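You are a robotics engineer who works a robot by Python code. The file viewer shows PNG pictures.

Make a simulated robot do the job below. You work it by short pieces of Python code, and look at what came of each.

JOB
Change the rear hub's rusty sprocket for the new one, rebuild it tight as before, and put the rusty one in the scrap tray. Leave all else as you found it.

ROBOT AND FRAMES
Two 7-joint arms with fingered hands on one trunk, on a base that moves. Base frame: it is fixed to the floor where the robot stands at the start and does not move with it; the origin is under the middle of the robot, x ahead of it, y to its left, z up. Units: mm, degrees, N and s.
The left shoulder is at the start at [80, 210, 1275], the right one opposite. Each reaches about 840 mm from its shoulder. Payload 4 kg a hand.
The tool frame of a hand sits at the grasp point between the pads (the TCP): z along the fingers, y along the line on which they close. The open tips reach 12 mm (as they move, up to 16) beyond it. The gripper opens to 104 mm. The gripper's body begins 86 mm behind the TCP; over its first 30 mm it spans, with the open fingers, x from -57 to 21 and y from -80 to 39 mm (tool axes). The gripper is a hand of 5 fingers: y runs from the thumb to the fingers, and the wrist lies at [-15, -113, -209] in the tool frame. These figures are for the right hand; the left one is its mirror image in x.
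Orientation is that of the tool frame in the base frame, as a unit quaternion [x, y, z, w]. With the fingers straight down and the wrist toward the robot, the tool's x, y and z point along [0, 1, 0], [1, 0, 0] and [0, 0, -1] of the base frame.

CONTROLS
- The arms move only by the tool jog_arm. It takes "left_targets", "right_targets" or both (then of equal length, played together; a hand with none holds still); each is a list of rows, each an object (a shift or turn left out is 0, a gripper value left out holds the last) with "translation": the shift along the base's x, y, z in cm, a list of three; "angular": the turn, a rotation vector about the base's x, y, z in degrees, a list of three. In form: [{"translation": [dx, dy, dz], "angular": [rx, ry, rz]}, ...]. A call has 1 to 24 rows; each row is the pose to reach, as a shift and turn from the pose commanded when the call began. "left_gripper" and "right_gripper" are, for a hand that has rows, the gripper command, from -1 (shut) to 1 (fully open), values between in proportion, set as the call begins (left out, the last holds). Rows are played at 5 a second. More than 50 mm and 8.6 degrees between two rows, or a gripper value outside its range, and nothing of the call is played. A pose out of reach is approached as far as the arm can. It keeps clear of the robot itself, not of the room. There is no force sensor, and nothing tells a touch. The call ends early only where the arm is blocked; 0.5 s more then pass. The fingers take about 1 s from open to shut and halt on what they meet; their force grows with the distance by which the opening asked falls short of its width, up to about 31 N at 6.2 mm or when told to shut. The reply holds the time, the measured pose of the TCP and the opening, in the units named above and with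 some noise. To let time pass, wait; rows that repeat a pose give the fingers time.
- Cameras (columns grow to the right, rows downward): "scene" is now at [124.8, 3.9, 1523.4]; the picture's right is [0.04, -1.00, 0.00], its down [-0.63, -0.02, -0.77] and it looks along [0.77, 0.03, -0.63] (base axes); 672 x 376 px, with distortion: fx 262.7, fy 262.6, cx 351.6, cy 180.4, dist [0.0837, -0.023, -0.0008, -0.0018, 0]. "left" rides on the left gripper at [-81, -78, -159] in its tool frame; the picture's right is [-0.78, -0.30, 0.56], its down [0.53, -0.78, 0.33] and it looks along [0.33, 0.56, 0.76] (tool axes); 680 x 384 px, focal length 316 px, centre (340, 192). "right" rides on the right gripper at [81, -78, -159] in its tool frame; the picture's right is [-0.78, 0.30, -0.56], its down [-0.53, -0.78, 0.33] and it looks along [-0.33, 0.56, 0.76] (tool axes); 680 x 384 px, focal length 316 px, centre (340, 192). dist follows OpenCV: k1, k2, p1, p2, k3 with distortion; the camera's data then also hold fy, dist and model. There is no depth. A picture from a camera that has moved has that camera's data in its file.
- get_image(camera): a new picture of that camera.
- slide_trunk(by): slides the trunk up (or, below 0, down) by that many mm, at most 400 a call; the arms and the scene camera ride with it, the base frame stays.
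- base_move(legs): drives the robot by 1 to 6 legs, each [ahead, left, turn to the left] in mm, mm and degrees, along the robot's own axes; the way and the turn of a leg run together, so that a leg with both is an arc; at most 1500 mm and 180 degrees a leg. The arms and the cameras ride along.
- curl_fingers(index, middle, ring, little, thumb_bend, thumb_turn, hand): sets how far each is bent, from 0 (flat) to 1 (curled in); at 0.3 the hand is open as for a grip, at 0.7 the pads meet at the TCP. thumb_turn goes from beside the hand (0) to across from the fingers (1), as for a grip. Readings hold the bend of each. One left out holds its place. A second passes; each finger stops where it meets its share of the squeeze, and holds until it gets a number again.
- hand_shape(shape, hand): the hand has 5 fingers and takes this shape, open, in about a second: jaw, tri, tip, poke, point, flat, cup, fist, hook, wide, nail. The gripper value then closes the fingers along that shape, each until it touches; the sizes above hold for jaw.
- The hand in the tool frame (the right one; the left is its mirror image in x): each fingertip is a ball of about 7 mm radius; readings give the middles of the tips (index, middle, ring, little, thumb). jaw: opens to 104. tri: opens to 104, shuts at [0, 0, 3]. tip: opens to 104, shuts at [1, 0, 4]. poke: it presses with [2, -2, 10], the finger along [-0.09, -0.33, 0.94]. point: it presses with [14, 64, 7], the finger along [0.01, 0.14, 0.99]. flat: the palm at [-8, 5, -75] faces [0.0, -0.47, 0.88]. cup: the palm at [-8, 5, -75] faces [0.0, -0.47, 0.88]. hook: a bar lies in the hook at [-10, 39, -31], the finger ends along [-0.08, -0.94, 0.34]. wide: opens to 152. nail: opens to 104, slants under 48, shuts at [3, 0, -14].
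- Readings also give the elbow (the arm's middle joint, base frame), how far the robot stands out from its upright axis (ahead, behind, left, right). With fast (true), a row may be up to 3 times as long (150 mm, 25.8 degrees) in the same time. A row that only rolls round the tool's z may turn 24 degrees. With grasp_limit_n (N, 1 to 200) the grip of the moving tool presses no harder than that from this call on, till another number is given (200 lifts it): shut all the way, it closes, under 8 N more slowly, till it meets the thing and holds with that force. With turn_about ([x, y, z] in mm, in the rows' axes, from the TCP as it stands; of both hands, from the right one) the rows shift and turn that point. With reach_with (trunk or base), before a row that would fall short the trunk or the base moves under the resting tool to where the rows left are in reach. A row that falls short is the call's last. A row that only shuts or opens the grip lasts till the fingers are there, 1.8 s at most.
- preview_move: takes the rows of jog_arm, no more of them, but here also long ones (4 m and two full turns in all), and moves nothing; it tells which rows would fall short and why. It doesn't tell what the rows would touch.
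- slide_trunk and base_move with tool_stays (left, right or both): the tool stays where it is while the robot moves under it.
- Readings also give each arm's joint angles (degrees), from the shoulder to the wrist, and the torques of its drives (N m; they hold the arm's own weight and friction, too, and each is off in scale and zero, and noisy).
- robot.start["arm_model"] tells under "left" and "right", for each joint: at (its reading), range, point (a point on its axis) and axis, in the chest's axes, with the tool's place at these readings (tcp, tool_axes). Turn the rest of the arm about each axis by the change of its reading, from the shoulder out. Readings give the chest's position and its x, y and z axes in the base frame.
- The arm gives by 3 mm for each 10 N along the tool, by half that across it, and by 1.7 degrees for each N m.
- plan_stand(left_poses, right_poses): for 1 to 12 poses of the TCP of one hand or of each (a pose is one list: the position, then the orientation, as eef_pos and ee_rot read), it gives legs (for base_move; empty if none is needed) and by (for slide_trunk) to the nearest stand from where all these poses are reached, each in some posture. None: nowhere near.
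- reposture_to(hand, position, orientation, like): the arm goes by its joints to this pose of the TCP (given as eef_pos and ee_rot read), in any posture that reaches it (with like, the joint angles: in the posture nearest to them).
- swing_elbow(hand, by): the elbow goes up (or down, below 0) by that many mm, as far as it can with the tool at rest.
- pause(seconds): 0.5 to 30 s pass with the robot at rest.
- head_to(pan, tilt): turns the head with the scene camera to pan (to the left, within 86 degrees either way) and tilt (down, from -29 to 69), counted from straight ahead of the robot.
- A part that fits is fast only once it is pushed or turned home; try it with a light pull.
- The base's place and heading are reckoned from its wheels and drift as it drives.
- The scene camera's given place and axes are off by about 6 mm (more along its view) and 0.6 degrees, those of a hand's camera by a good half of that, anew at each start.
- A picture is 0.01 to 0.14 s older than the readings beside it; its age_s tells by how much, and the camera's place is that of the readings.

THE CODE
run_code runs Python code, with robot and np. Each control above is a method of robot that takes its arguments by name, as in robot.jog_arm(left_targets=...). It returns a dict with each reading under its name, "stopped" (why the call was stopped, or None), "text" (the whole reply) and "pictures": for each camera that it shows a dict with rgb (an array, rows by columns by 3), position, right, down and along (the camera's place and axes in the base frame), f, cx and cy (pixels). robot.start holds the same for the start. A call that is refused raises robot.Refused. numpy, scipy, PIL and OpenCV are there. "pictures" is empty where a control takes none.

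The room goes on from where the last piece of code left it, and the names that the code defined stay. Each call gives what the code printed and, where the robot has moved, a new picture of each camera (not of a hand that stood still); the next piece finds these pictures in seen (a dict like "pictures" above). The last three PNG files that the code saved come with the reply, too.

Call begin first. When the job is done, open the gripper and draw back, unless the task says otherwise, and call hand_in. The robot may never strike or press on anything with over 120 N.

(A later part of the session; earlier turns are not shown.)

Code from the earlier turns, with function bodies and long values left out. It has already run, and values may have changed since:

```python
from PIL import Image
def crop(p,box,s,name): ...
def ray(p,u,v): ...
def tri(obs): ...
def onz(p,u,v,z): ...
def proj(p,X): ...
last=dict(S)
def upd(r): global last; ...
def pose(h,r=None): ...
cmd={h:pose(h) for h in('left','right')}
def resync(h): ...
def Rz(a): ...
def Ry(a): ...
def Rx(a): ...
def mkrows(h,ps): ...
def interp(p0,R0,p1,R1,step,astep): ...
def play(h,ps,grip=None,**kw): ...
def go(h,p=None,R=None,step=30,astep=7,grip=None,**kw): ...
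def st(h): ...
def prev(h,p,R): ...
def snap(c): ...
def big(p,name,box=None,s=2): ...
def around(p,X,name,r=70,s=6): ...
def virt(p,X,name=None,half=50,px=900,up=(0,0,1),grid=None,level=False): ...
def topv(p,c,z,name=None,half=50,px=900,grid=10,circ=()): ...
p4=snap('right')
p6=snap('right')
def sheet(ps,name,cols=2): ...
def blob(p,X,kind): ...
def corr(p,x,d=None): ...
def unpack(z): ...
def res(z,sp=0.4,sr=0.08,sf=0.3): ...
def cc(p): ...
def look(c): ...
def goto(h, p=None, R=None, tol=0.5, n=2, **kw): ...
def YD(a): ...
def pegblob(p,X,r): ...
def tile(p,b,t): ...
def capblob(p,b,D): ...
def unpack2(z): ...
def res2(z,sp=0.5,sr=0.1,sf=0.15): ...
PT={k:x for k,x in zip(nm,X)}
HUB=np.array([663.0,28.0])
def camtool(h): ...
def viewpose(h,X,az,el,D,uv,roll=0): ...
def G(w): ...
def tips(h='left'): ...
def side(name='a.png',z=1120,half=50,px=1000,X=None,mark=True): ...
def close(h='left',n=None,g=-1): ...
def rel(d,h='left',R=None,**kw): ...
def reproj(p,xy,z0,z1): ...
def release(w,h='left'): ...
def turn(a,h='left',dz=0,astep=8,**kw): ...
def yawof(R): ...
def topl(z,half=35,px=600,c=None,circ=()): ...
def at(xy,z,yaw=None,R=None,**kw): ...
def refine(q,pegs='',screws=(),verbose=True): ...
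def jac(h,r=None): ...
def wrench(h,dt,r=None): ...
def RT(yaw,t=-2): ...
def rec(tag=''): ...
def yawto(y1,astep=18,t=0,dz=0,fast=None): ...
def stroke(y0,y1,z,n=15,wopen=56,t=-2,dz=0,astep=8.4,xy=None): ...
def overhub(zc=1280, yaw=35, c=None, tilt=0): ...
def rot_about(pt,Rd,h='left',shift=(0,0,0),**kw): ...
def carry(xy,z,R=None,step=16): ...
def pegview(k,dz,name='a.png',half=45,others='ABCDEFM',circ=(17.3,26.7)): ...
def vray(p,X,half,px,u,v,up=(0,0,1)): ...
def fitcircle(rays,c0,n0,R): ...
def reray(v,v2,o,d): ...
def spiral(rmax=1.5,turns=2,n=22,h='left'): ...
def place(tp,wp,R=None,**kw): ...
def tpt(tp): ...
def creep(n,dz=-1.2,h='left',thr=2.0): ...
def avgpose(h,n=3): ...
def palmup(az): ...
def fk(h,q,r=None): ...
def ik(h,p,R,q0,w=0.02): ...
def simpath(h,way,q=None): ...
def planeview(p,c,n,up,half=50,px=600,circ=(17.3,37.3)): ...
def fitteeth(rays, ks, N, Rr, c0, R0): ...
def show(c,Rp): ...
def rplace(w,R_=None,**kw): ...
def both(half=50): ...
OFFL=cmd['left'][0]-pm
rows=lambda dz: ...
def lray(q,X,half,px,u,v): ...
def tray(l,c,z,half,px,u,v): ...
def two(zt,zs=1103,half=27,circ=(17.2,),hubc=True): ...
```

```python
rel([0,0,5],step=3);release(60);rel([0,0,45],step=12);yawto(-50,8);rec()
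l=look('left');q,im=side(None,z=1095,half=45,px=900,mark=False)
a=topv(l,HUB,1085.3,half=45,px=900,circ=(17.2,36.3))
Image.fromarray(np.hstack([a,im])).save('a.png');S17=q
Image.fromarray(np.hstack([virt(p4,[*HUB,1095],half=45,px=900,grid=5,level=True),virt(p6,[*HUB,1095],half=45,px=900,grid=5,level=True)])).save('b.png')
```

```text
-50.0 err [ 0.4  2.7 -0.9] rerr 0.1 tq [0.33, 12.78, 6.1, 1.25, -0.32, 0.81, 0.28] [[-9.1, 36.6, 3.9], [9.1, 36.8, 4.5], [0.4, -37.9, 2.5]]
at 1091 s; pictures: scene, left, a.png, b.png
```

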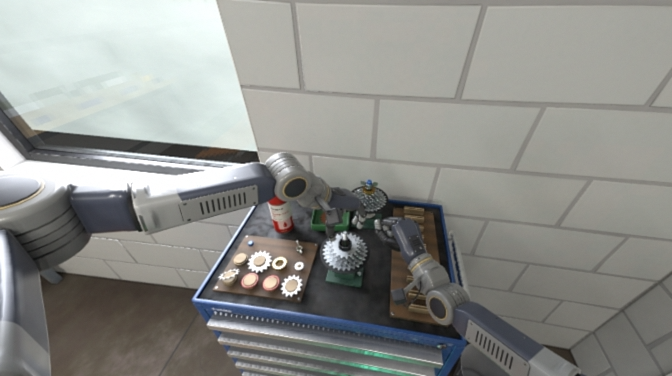

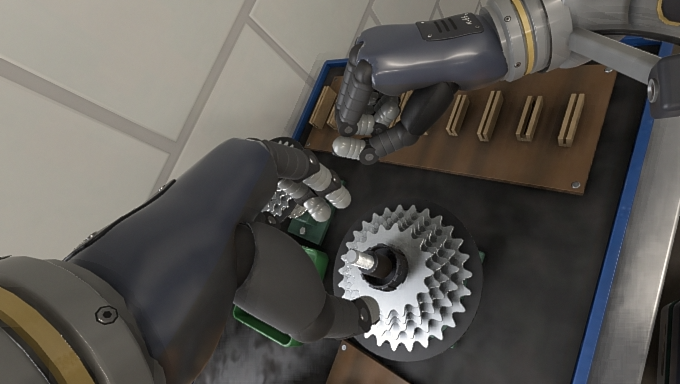

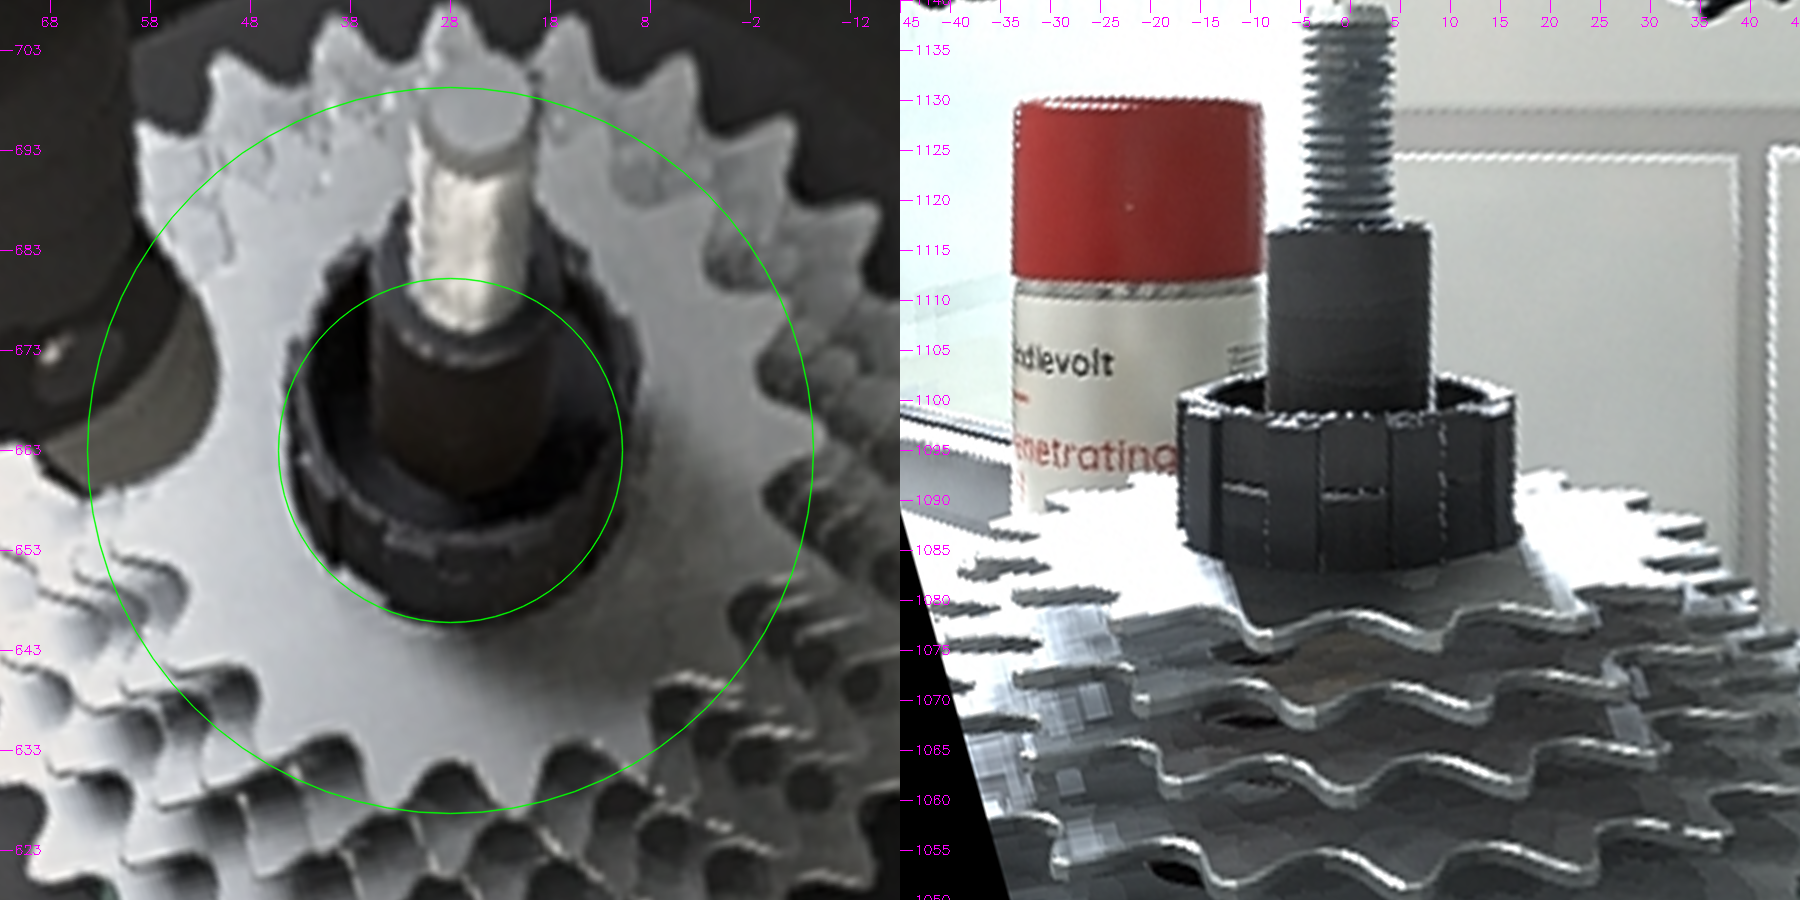

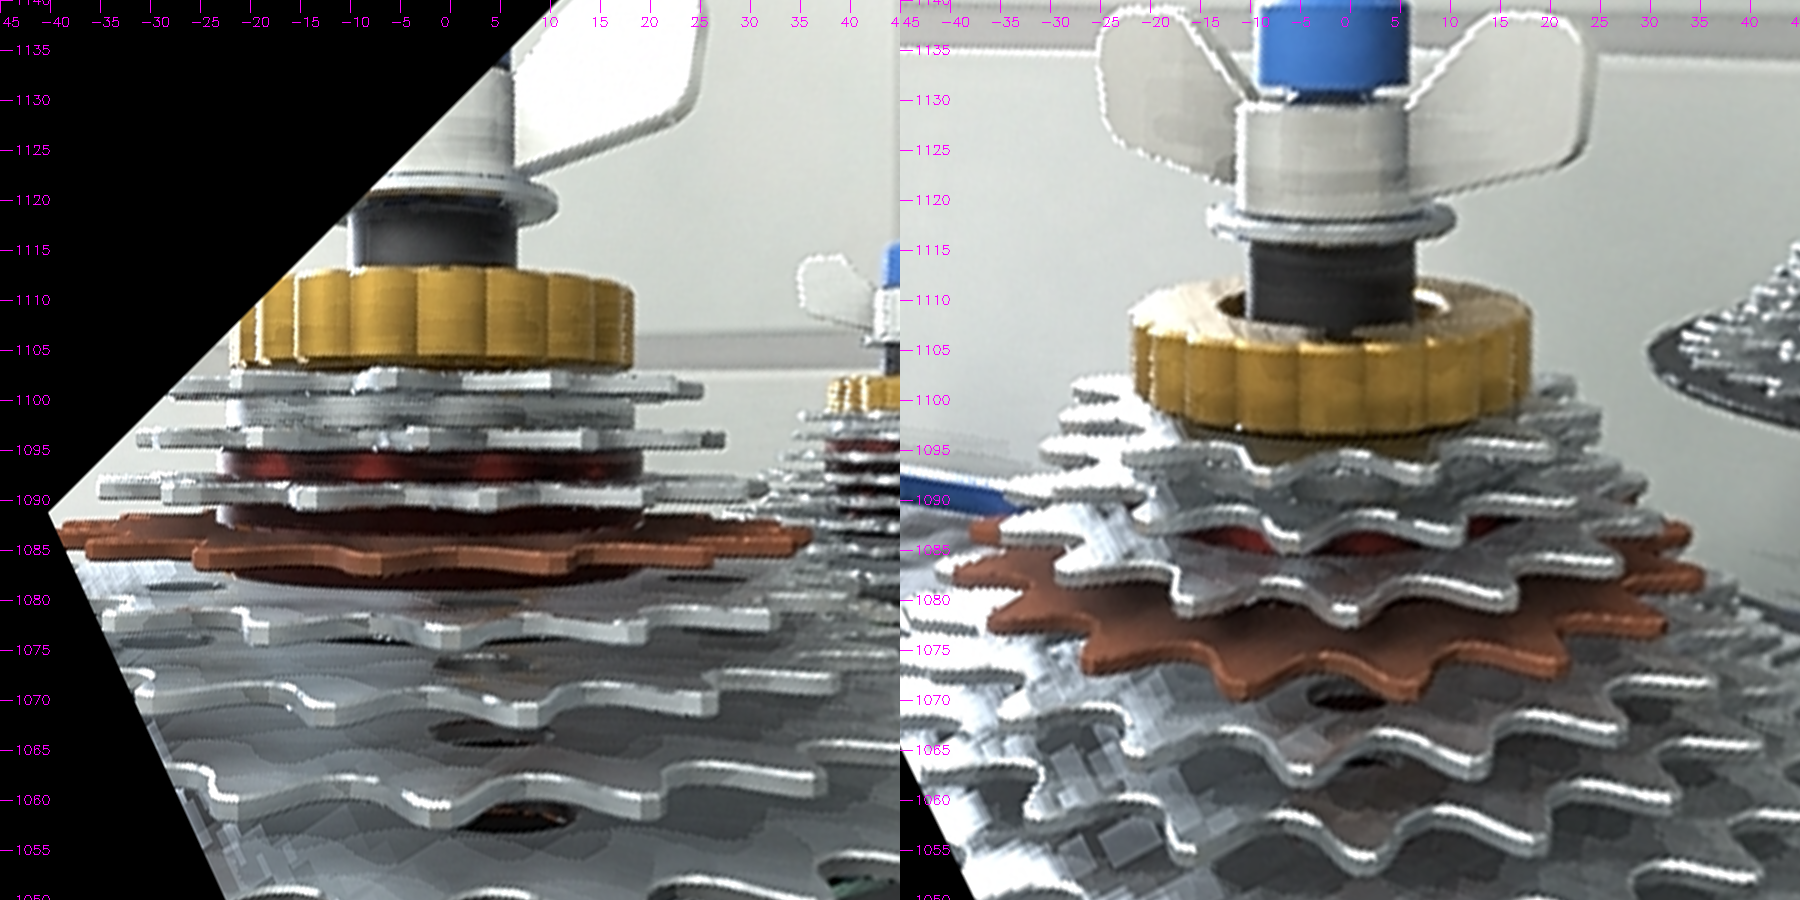

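```python
OFFL=OFFL-np.array([0,2.2,-1.5]);print(OFFL)
at(HUB,1175,step=20)
at((630,200),1150,R=RT(-42,-2),step=30,grip=G(48))
at(PT['E'][:2]+np.array([-5,20]),1030,step=25);rec()
l=look('left')
Image.fromarray(topv(l,(645,240),979,half=125,px=1250,grid=20)).save('a.png')
```

```text
[-0.3 -0.  -1.2]
 -42.0 err [ 0.2  0.4 -0.6] rerr 0.2 tq [0.27, 11.01, 5.55, 2.82, -0.06, 0.77, 0.32] [[-9.3, 30.9, 3.8], [9.5, 30.6, 3.6], [0.7, -32.2, 3.2]]
at 1096 s; pictures: scene, left, a.png
```

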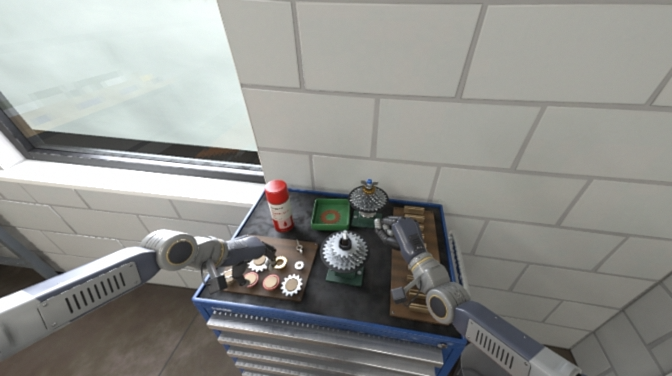

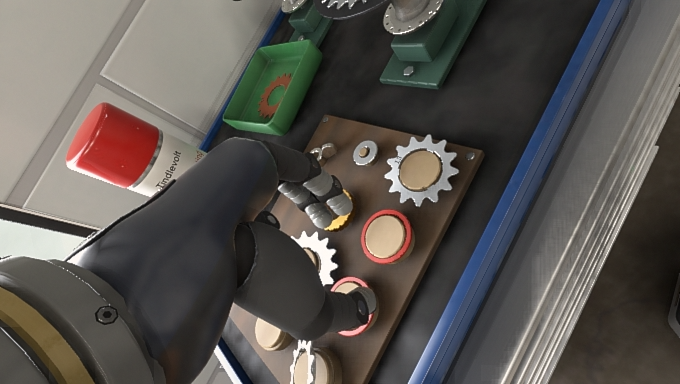

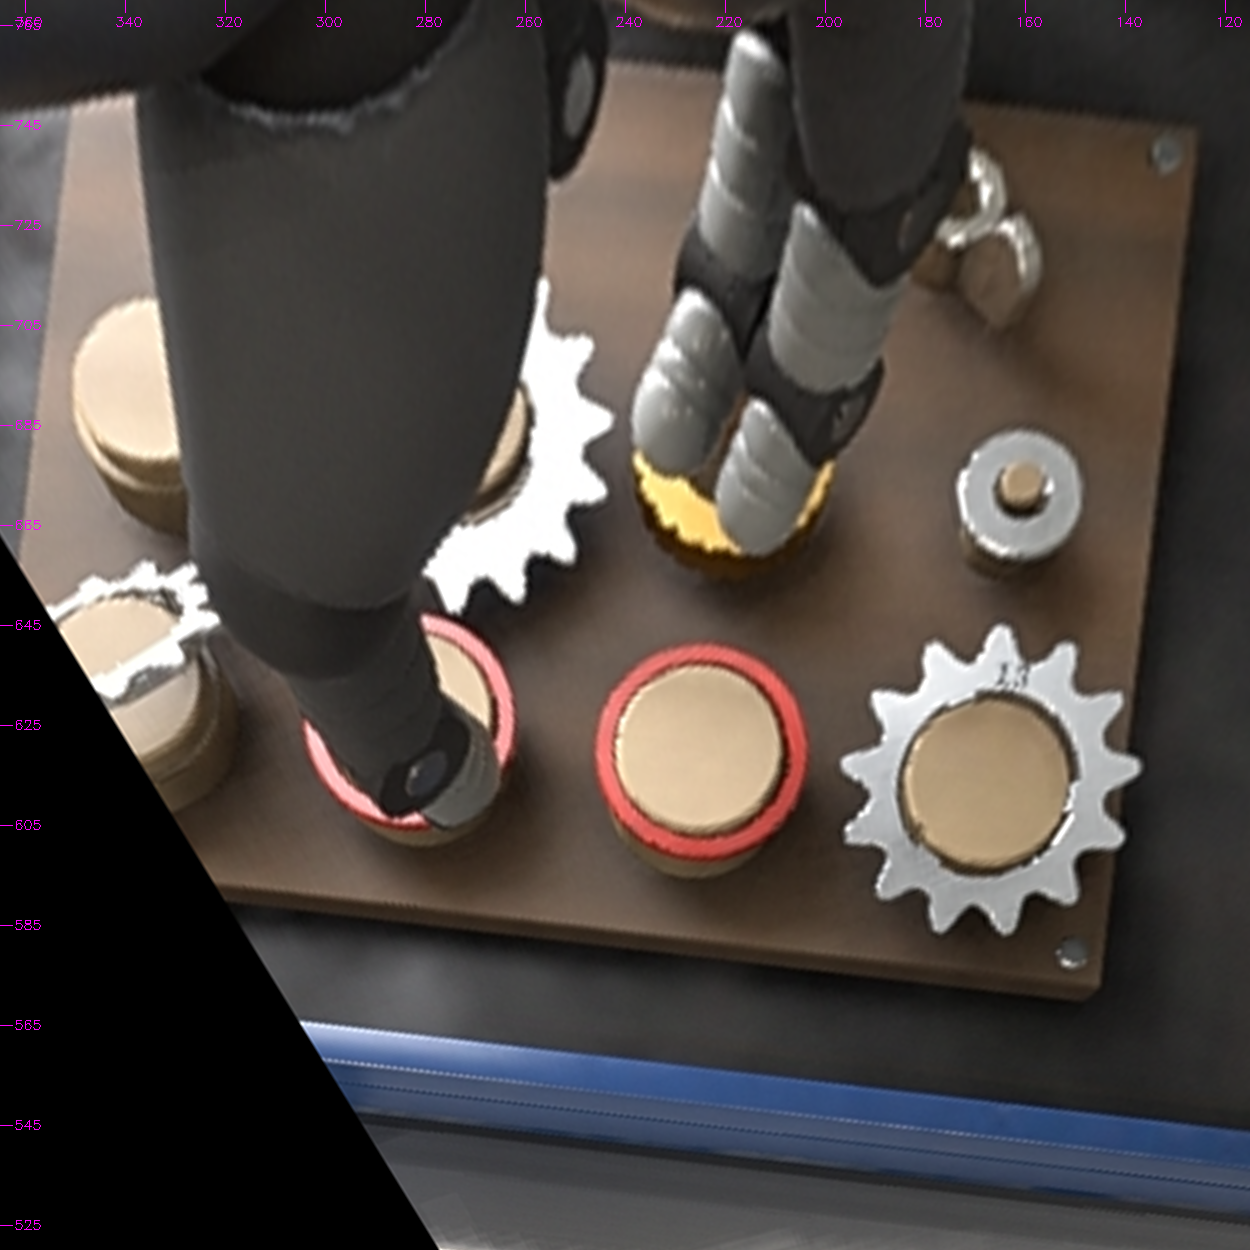

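```python
E=np.array([618.3,225.3])
at(E,1000,R=RT(-41,-2),step=12,grip=G(46));at(E,990,step=5);rec()
l=look('left');l2,d=refine(l,'EFD',())
print(pose('left')[0]+d[:3])
Image.fromarray(np.hstack([topv(l,E,979.4,half=50,px=900,circ=(21,)),topv(l2,E,979.4,half=50,px=900,circ=(21,))])).save('a.png')
print(PT.keys())
```

```text
-41.0 err [-0.6 -0.7 -0.4] rerr 0.2 tq [0.83, 10.35, 5.41, 3.65, -0.11, 0.9, 0.29] [[-8.8, 30.5, 4.7], [9.3, 30.3, 4.1], [-0.4, -30.8, 3.3]]
refine ['E', 'F', 'D'] [ 0.56 -0.35 -0.19  0.04 -0.02 -0.17] rms 1.3
[618.26 224.25 989.41]
dict_keys(['s1', 's2', 's3', 's4', 'r1', 'r2', 'r3', 'r4', 'cap', 'cap2', 'A', 'B', 'C', 'D', 'E', 'F', 'M', 'W', 'G', 'H'])
at 1098 s; pictures: scene, left, a.png
```

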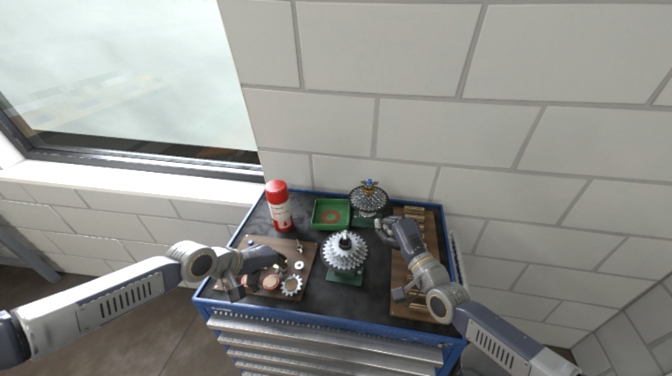

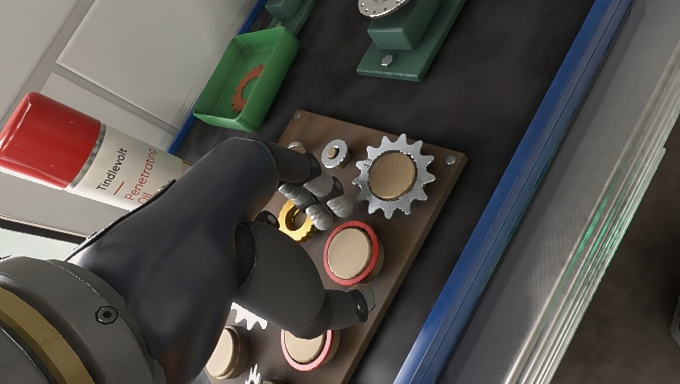

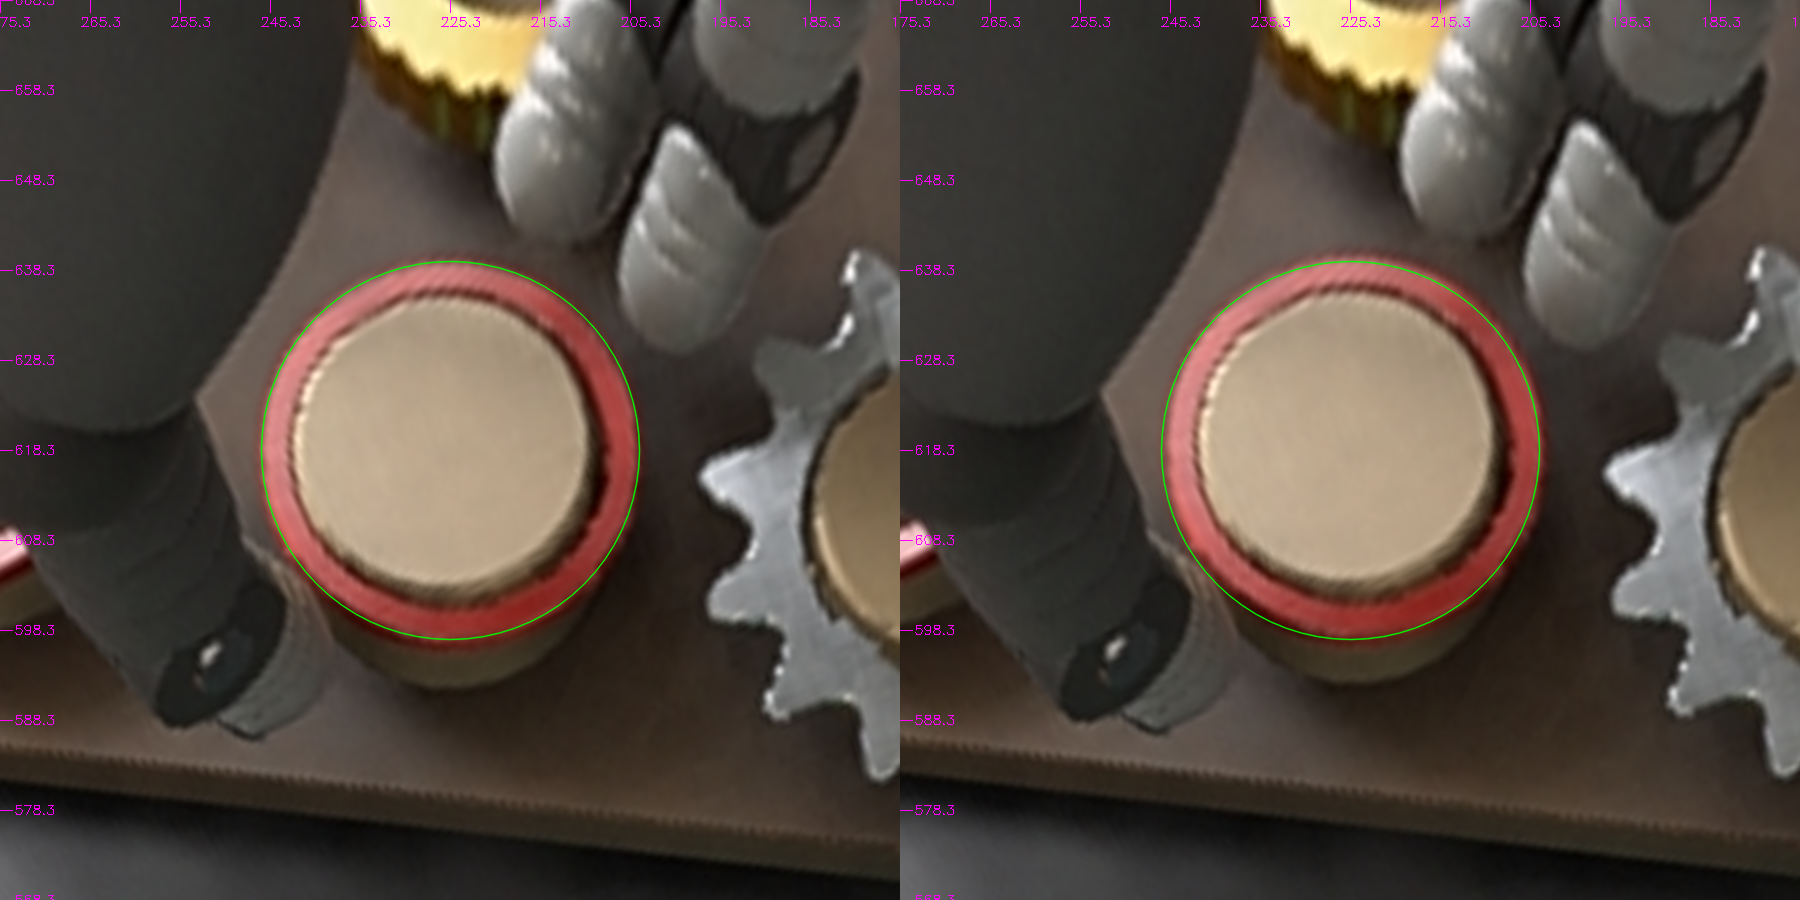

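```python
at(E+[0.3,0.6],982.0,step=3);rec();print(pose('left')[0])
close('left',6)
def held(zoff,circ,half=40,name='a.png'):
    l=look('left');p=pose('left')[0]
    a=topv(l,p[:2],p[2]+zoff,half=half,px=800,circ=circ);b=virt(l,p+[0,0,zoff],half=half,px=800)
    if name: Image.fromarray(np.hstack([a,b])).save(name)
    return l
held(-2,(17.3,21),name='b.png')
rel([0,0,12],step=2);rec()
l=held(-2,(17.3,21))
```

```text
-41.0 err [-0.7  1.2 -0.5] rerr 0.0 tq [0.35, 10.12, 5.1, 2.89, -0.13, 0.9, 0.33] [[-8.8, 30.5, 4.7], [9.3, 30.3, 4.1], [-0.4, -30.8, 3.3]]
[617.9 227.1 981.5]
closed w 34.6 tips [[-8.9, 23.5, 4.0], [9.4, 24.3, 4.2]] [-0.4, -26.1, 3.3]
 -41.0 err [-0.4 -0.5 -0.7] rerr 0.0 tq [0.68, 10.41, 5.49, 3.04, 0.03, 0.78, 0.24] [[-8.9, 23.5, 4.0], [9.4, 24.3, 4.2], [-0.4, -26.1, 3.3]]
at 1102 s; pictures: scene, left, b.png, a.png
```

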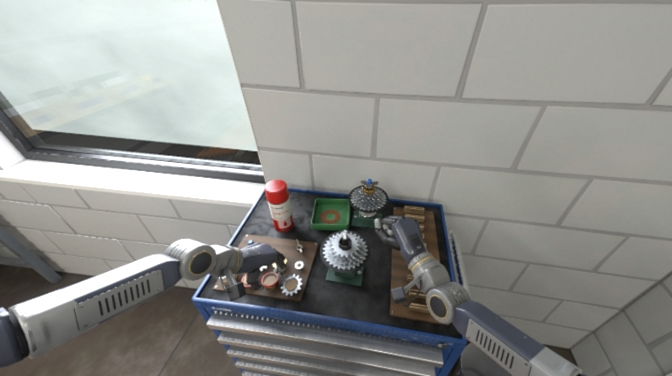

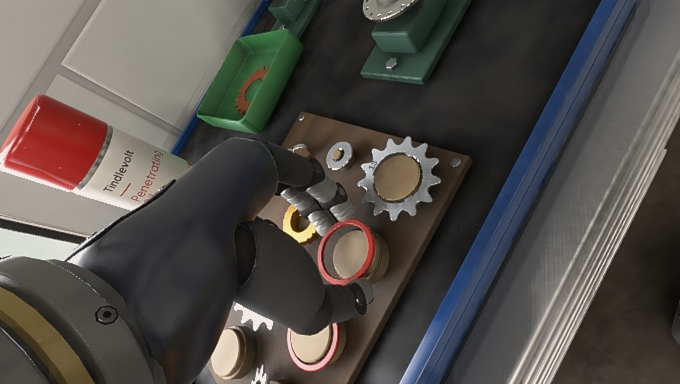

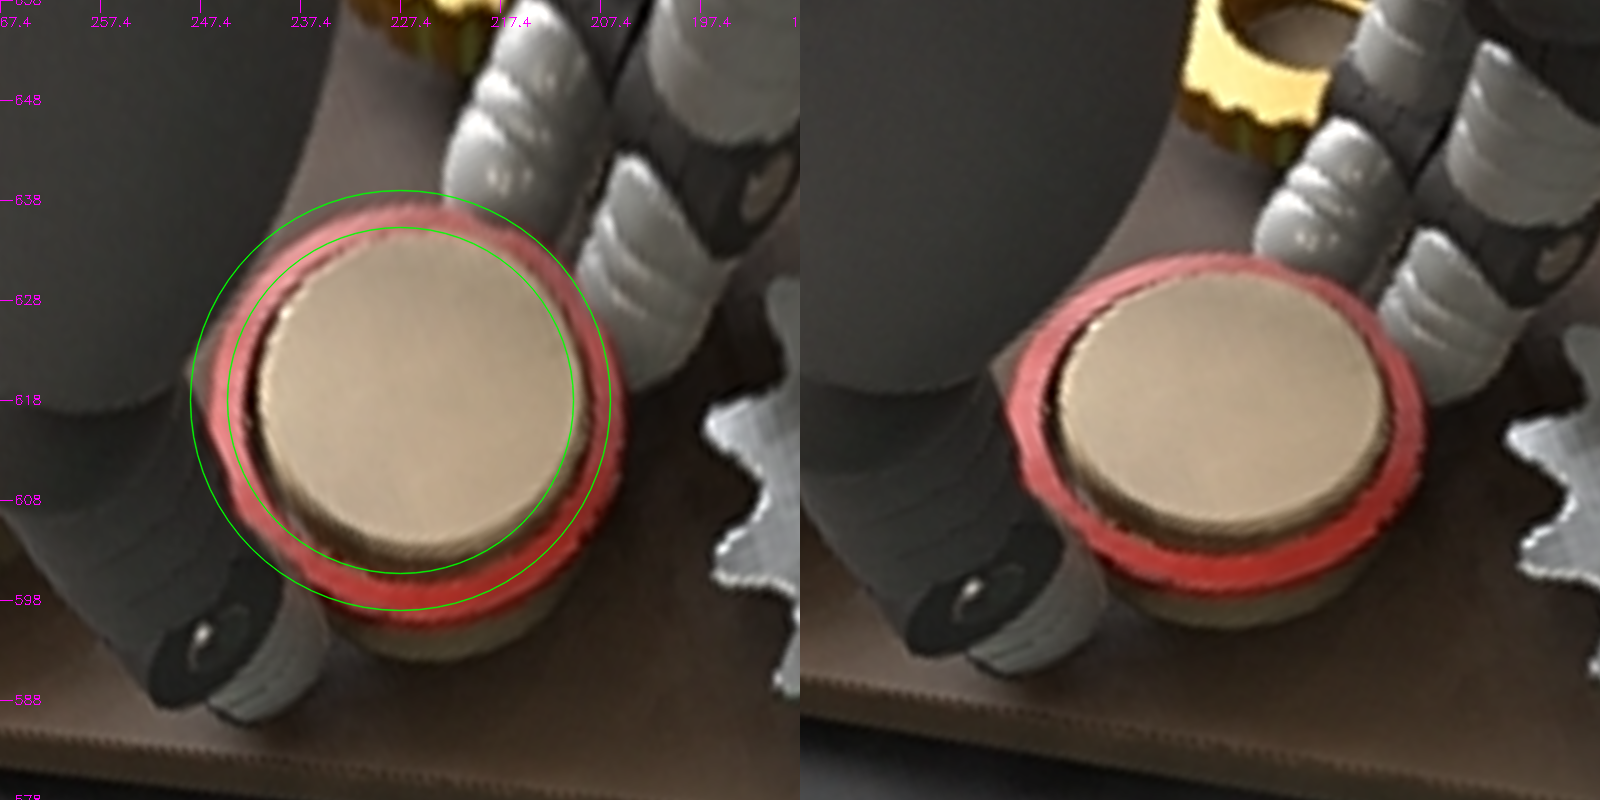

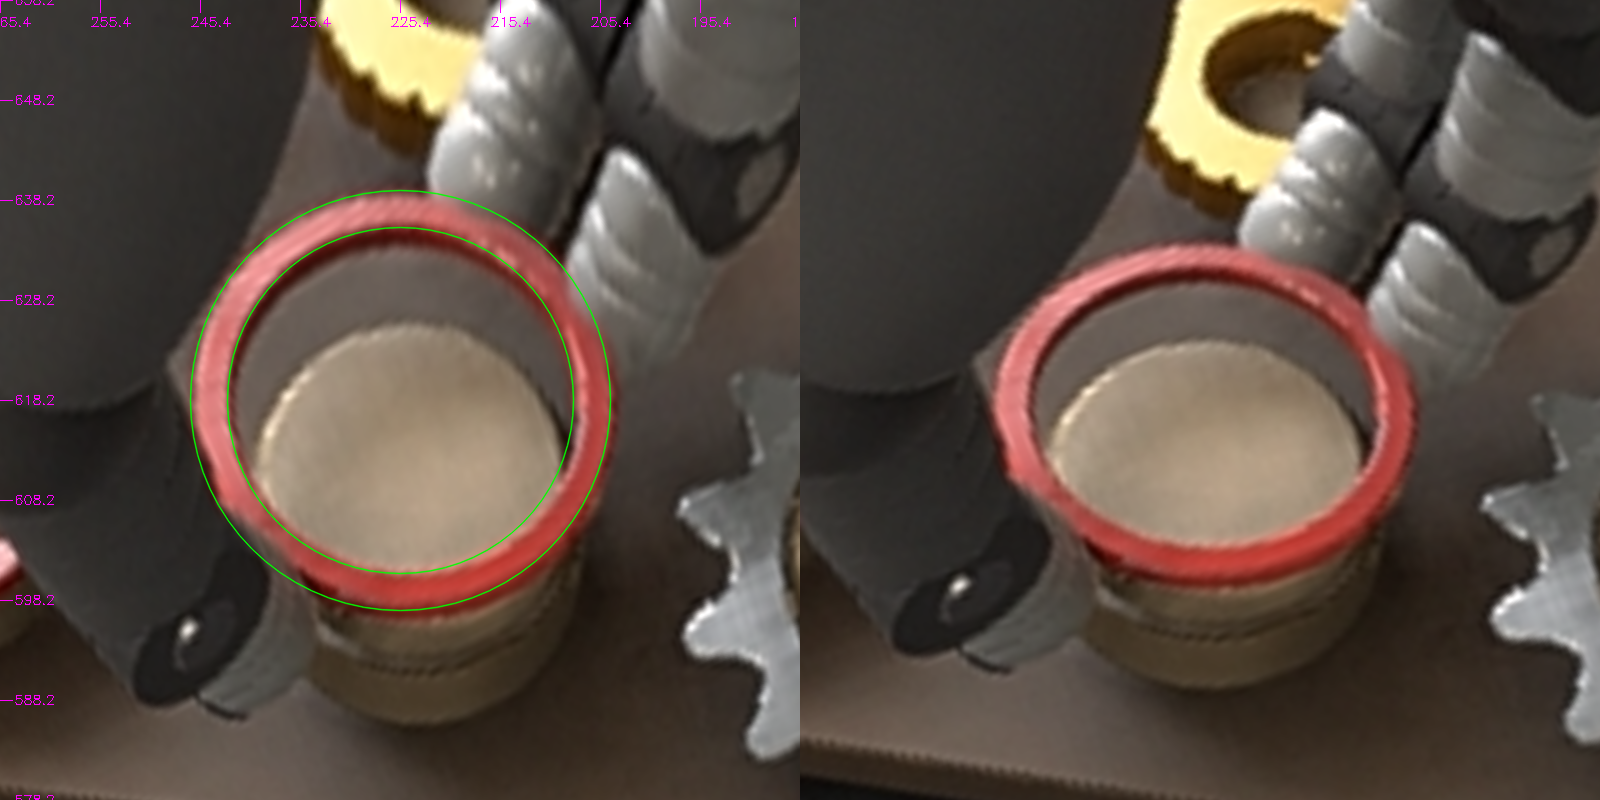

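```python
upd(robot.pause(seconds=2));rec();l1=look('left')
print(np.abs(l1['rgb'][215:295,310:385].astype(int)-l['rgb'][215:295,310:385]).mean())
if last['left_width']>33:
    carry(E,1165,step=16);carry(HUB,1165,R=RT(-50,-2),step=16);rec()
    carry(HUB,1130,step=7);carry(HUB,1110,step=5);rec()
    l,q=two(1108)
```

```text
-41.0 err [-0.5 -0.4 -0.9] rerr 0.0 tq [0.27, 10.28, 5.42, 3.11, -0.06, 0.84, 0.24] [[-8.9, 23.5, 4.0], [9.4, 24.3, 4.2], [-0.4, -26.1, 3.3]]
3.691222222222222
 -50.0 err [-1.1 -0.2 -1.2] rerr 0.3 tq [0.56, 11.54, 5.71, 1.04, -0.34, 0.96, 0.29] [[-9.0, 1.8, 4.0], [9.9, 2.4, 4.1], [0.2, -5.9, 3.1]]
STOPPED: stopped in row 4 (left hand): the arm was blocked; the commanded pose is now the measured one
t: 1112.8
left_eef_pos: [668.2, 25.7, 1149.3]
left_ee_rot: [0.939, 0.343, 0.011, 0.029]
left_width: 0.3
left_shape: tri
left_bend: [0.71, 0.72, 1.0, 1.0, 0.7, 1.0]
left_fingertips: [[-9.1, 2.2, 4.6], [9.3, 1.4, 3.6], [24.6, -4.0, -65.6], [37.0, -5.7, -70.2], [-1.1, -7.2, 3.3]]
left_joint angles: [30.7, 91.2, -99.8, 84.4, 88.6, -39.9, 5.3]
left_joint torques: [-0.82, 7.96, 1.32, -0.42, -0.89, 0.75, 0.07]
left_elbow: [434.7, 377.5, 1403.8]
right_eef_pos: [719.1, -62.9, 1104.8]
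right_ee_rot: [0.474, 0.707, 0.497, 0.165]
right_width: 0.4
right_shape: fist
right_bend: [1.0, 1.0, 1.0, 1.0, 0.86, 0.8
 -49.9 err [-0.3 -0.  -1.2] rerr 0.0 tq [-0.82, 7.96, 1.32, -0.42, -0.89, 0.75, 0.07] [[-9.1, 2.2, 4.6], [9.3, 1.4, 3.6], [-1.1, -7.2, 3.3]]
at 1113 s; pictures: scene, left, a.png
```

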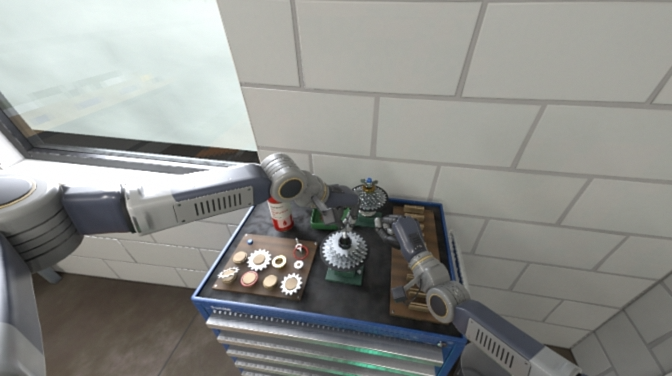

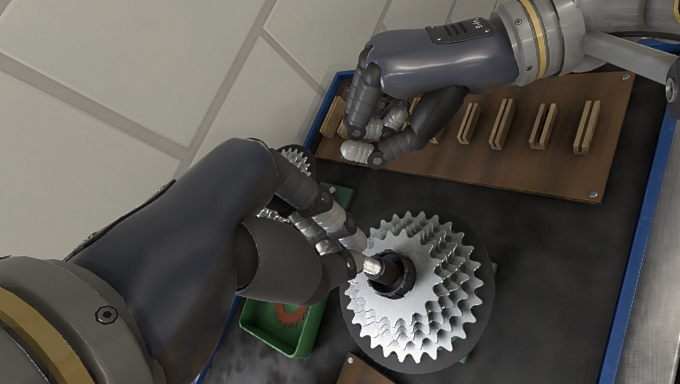

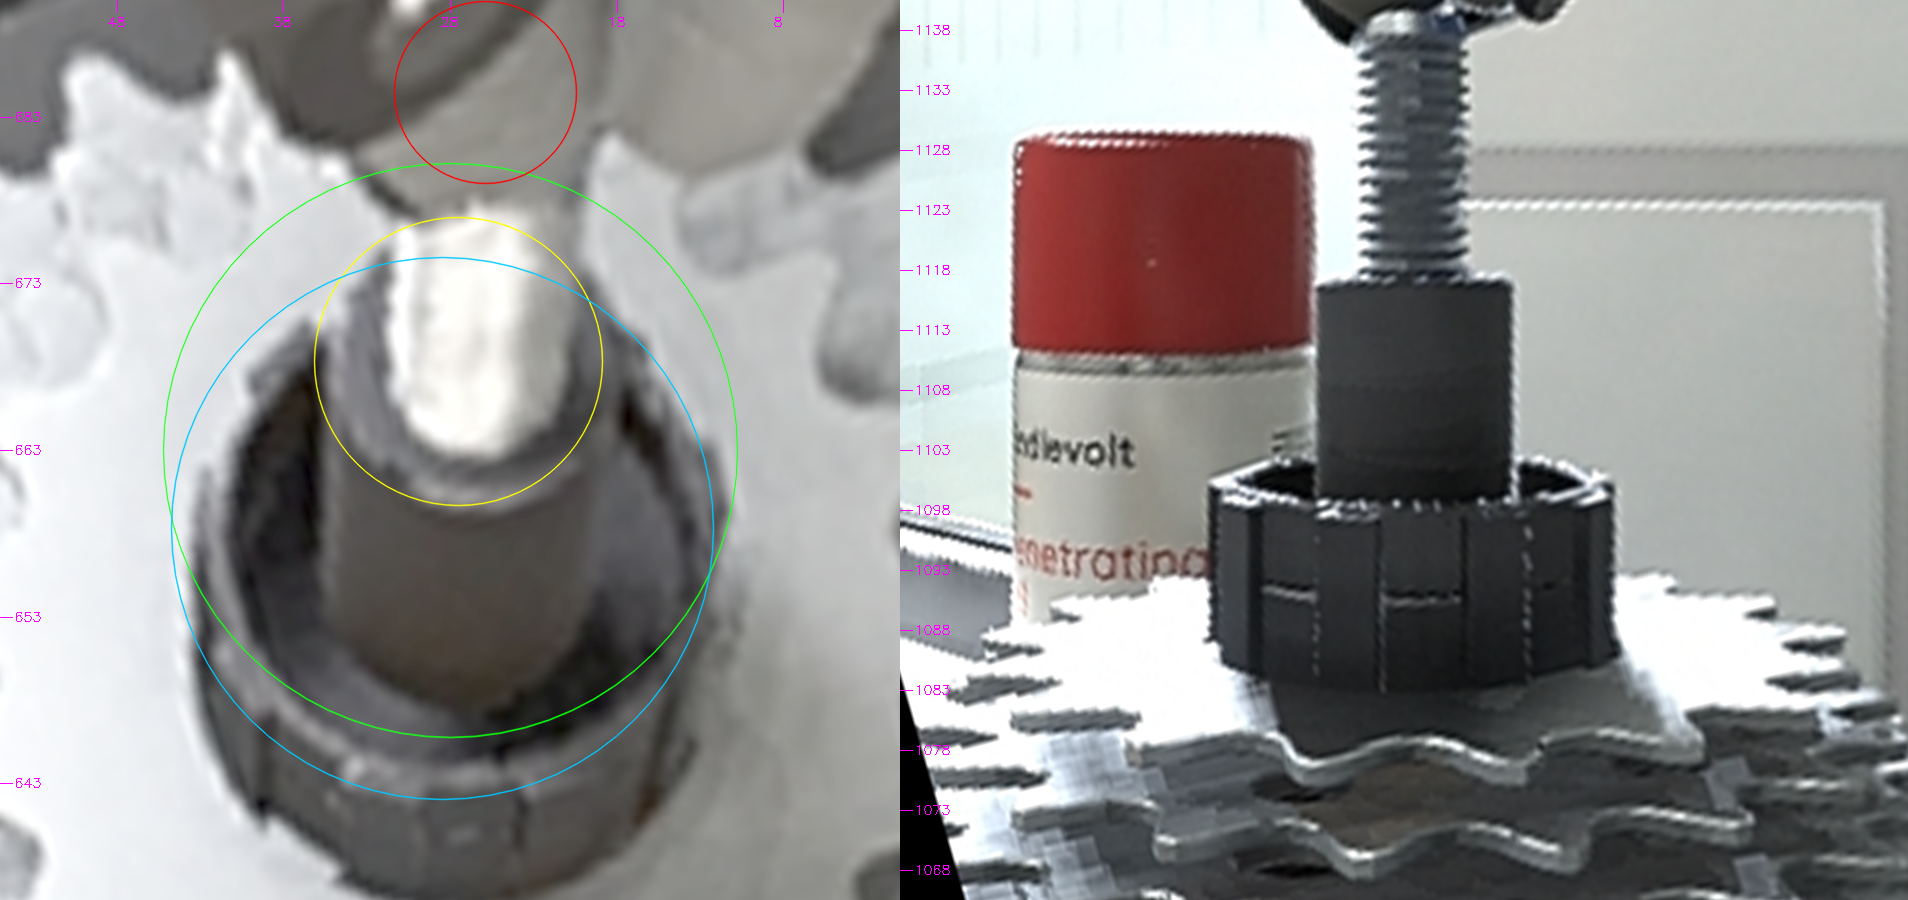

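```python
OFFL=np.zeros(3)
go('left',cmd['left'][0]+[0,0,35],YD(-50),step=8,astep=2,grip=G(46))
pm=avgpose('left',2);cmd['left']=(pm,cmd['left'][1]);st('left')
q,im=side('b.png',z=1110,half=50,mark=False)
at((660,190),1170,R=YD(-50),step=25);at((660,215),1085,step=25);st('left')
l=look('left')
Image.fromarray(topv(l,(680,190),968,half=100,px=1200,grid=20)).save('a.png')
```

```text
left t 1116.0 pos [ 669.9   26.3 1177.2] err [0. 0. 0.] rot err [0.2 0.1 0.1] w 44.9 q [29.1, 94.5, -96.5, 82.5, 92.6, -47.2, 4.1]
left t 1119.7 pos [ 659.5  214.1 1085.3] err [-0.5 -0.9  0.3] rot err [ 0.  -0.1  0.1] w 44.9 q [55.3, 79.6, -98.3, 81.2, 99.0, -46.8, -31.1]
at 1120 s; pictures: scene, left, b.png, a.png
```

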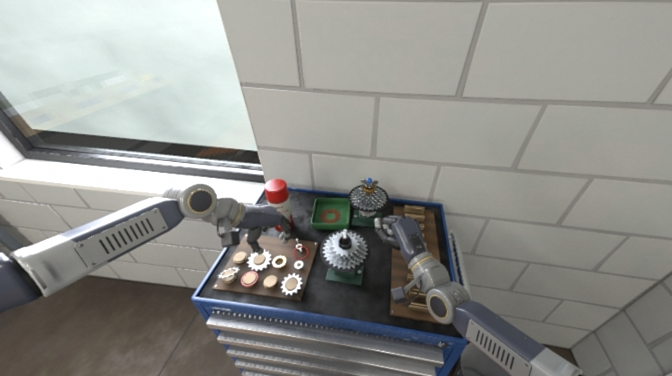

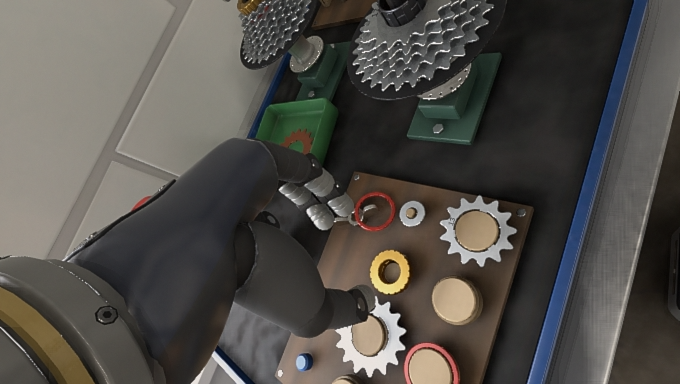

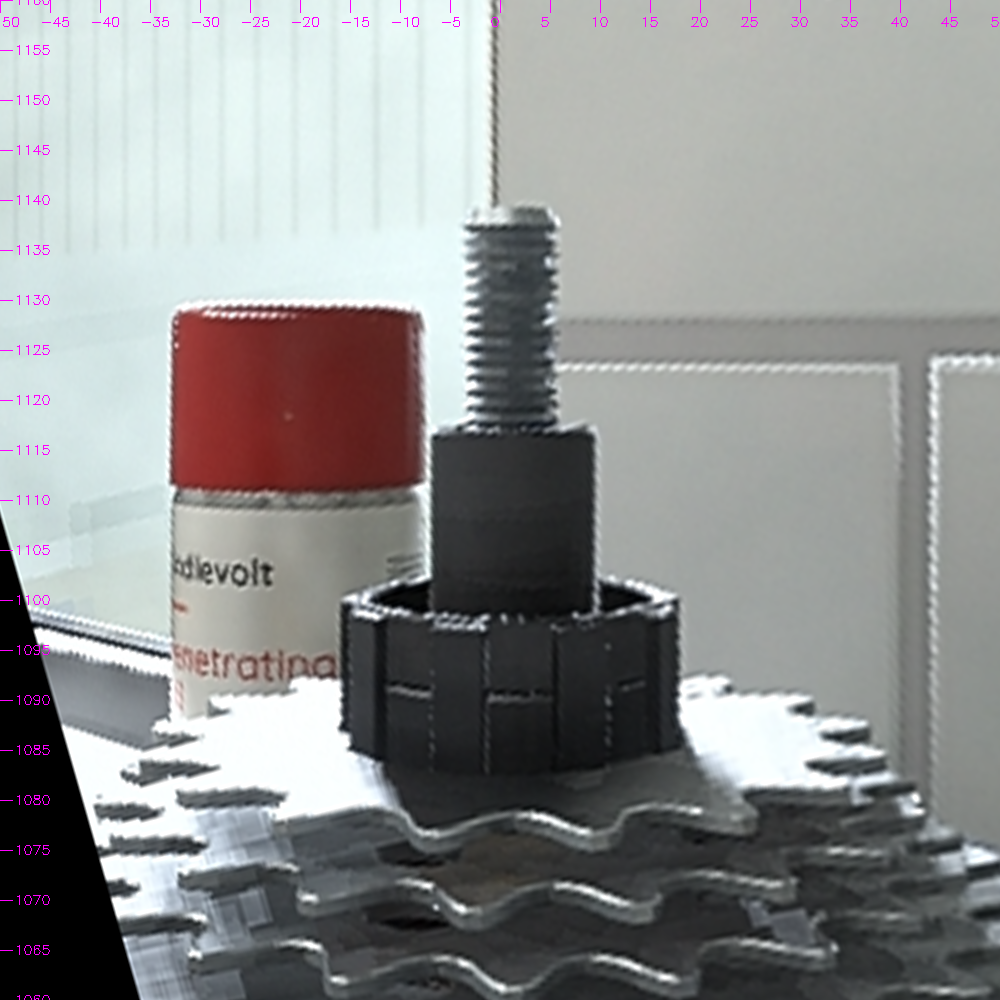

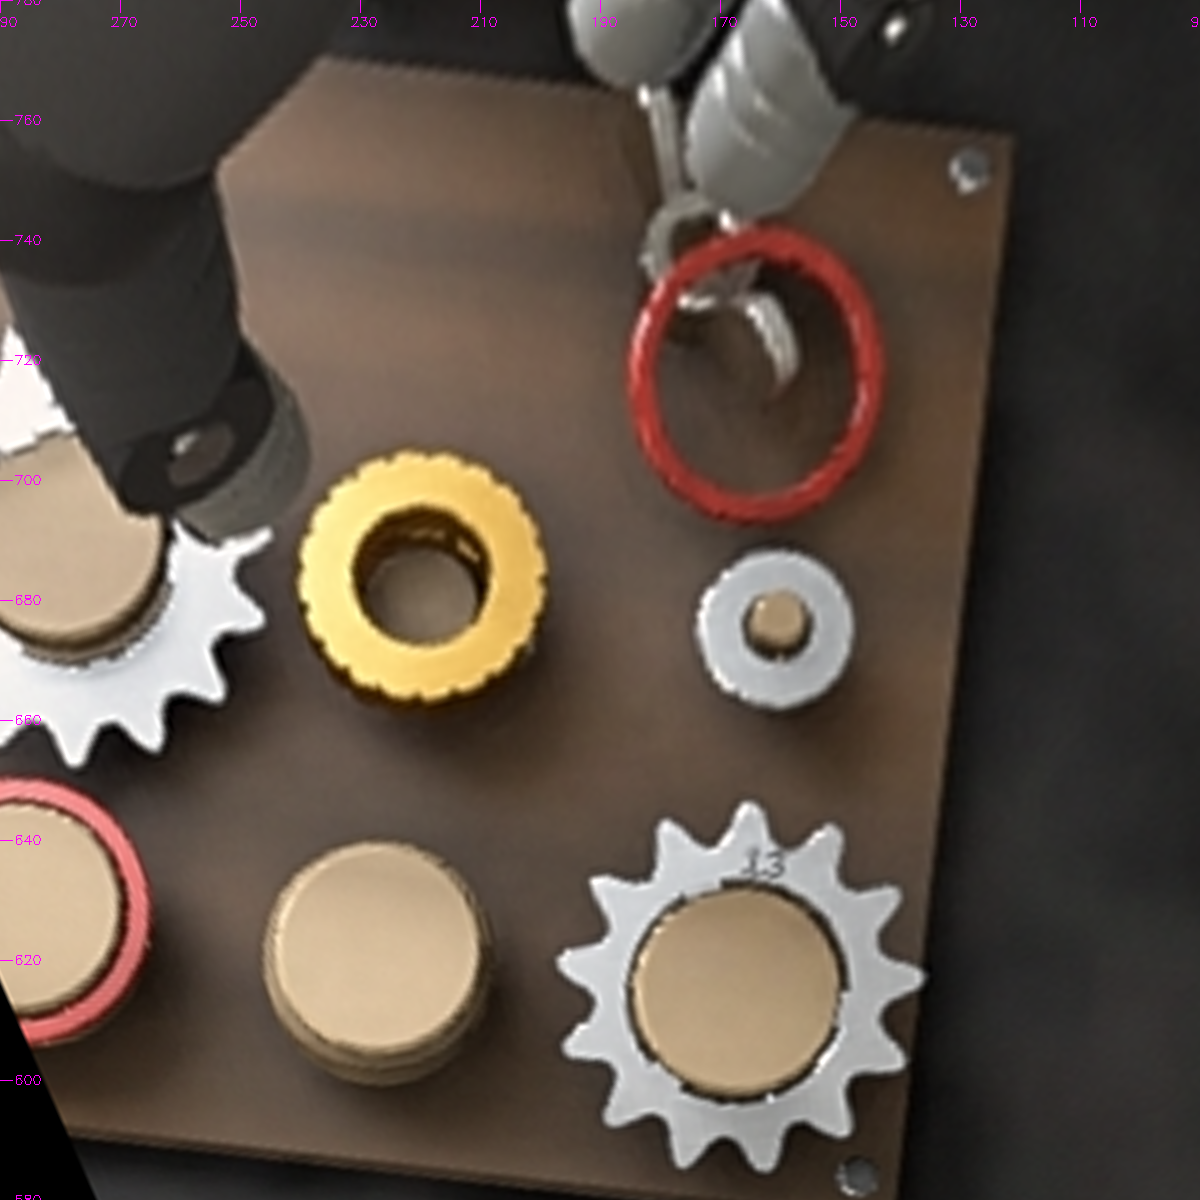

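```python
v1=l
at((690,200),1055,R=YD(-50),step=20);v2=look('left')
at((700,180),1060,R=YD(-5),step=20);v3=look('left')
X=np.array([716,164,972.])
Image.fromarray(np.hstack([virt(v,X,half=40,px=660) for v in (v1,v2,v3)])).save('a.png')
st('left')
```

```text
left t 1123.4 pos [ 697.4  179.8 1060.3] err [-2.6 -0.2  0.3] rot err [0.1 0.1 0.2] w 44.9 q [41.9, 82.1, -106.3, 85.3, 51.2, -48.3, 56.9]
at 1123 s; pictures: scene, left, a.png
```

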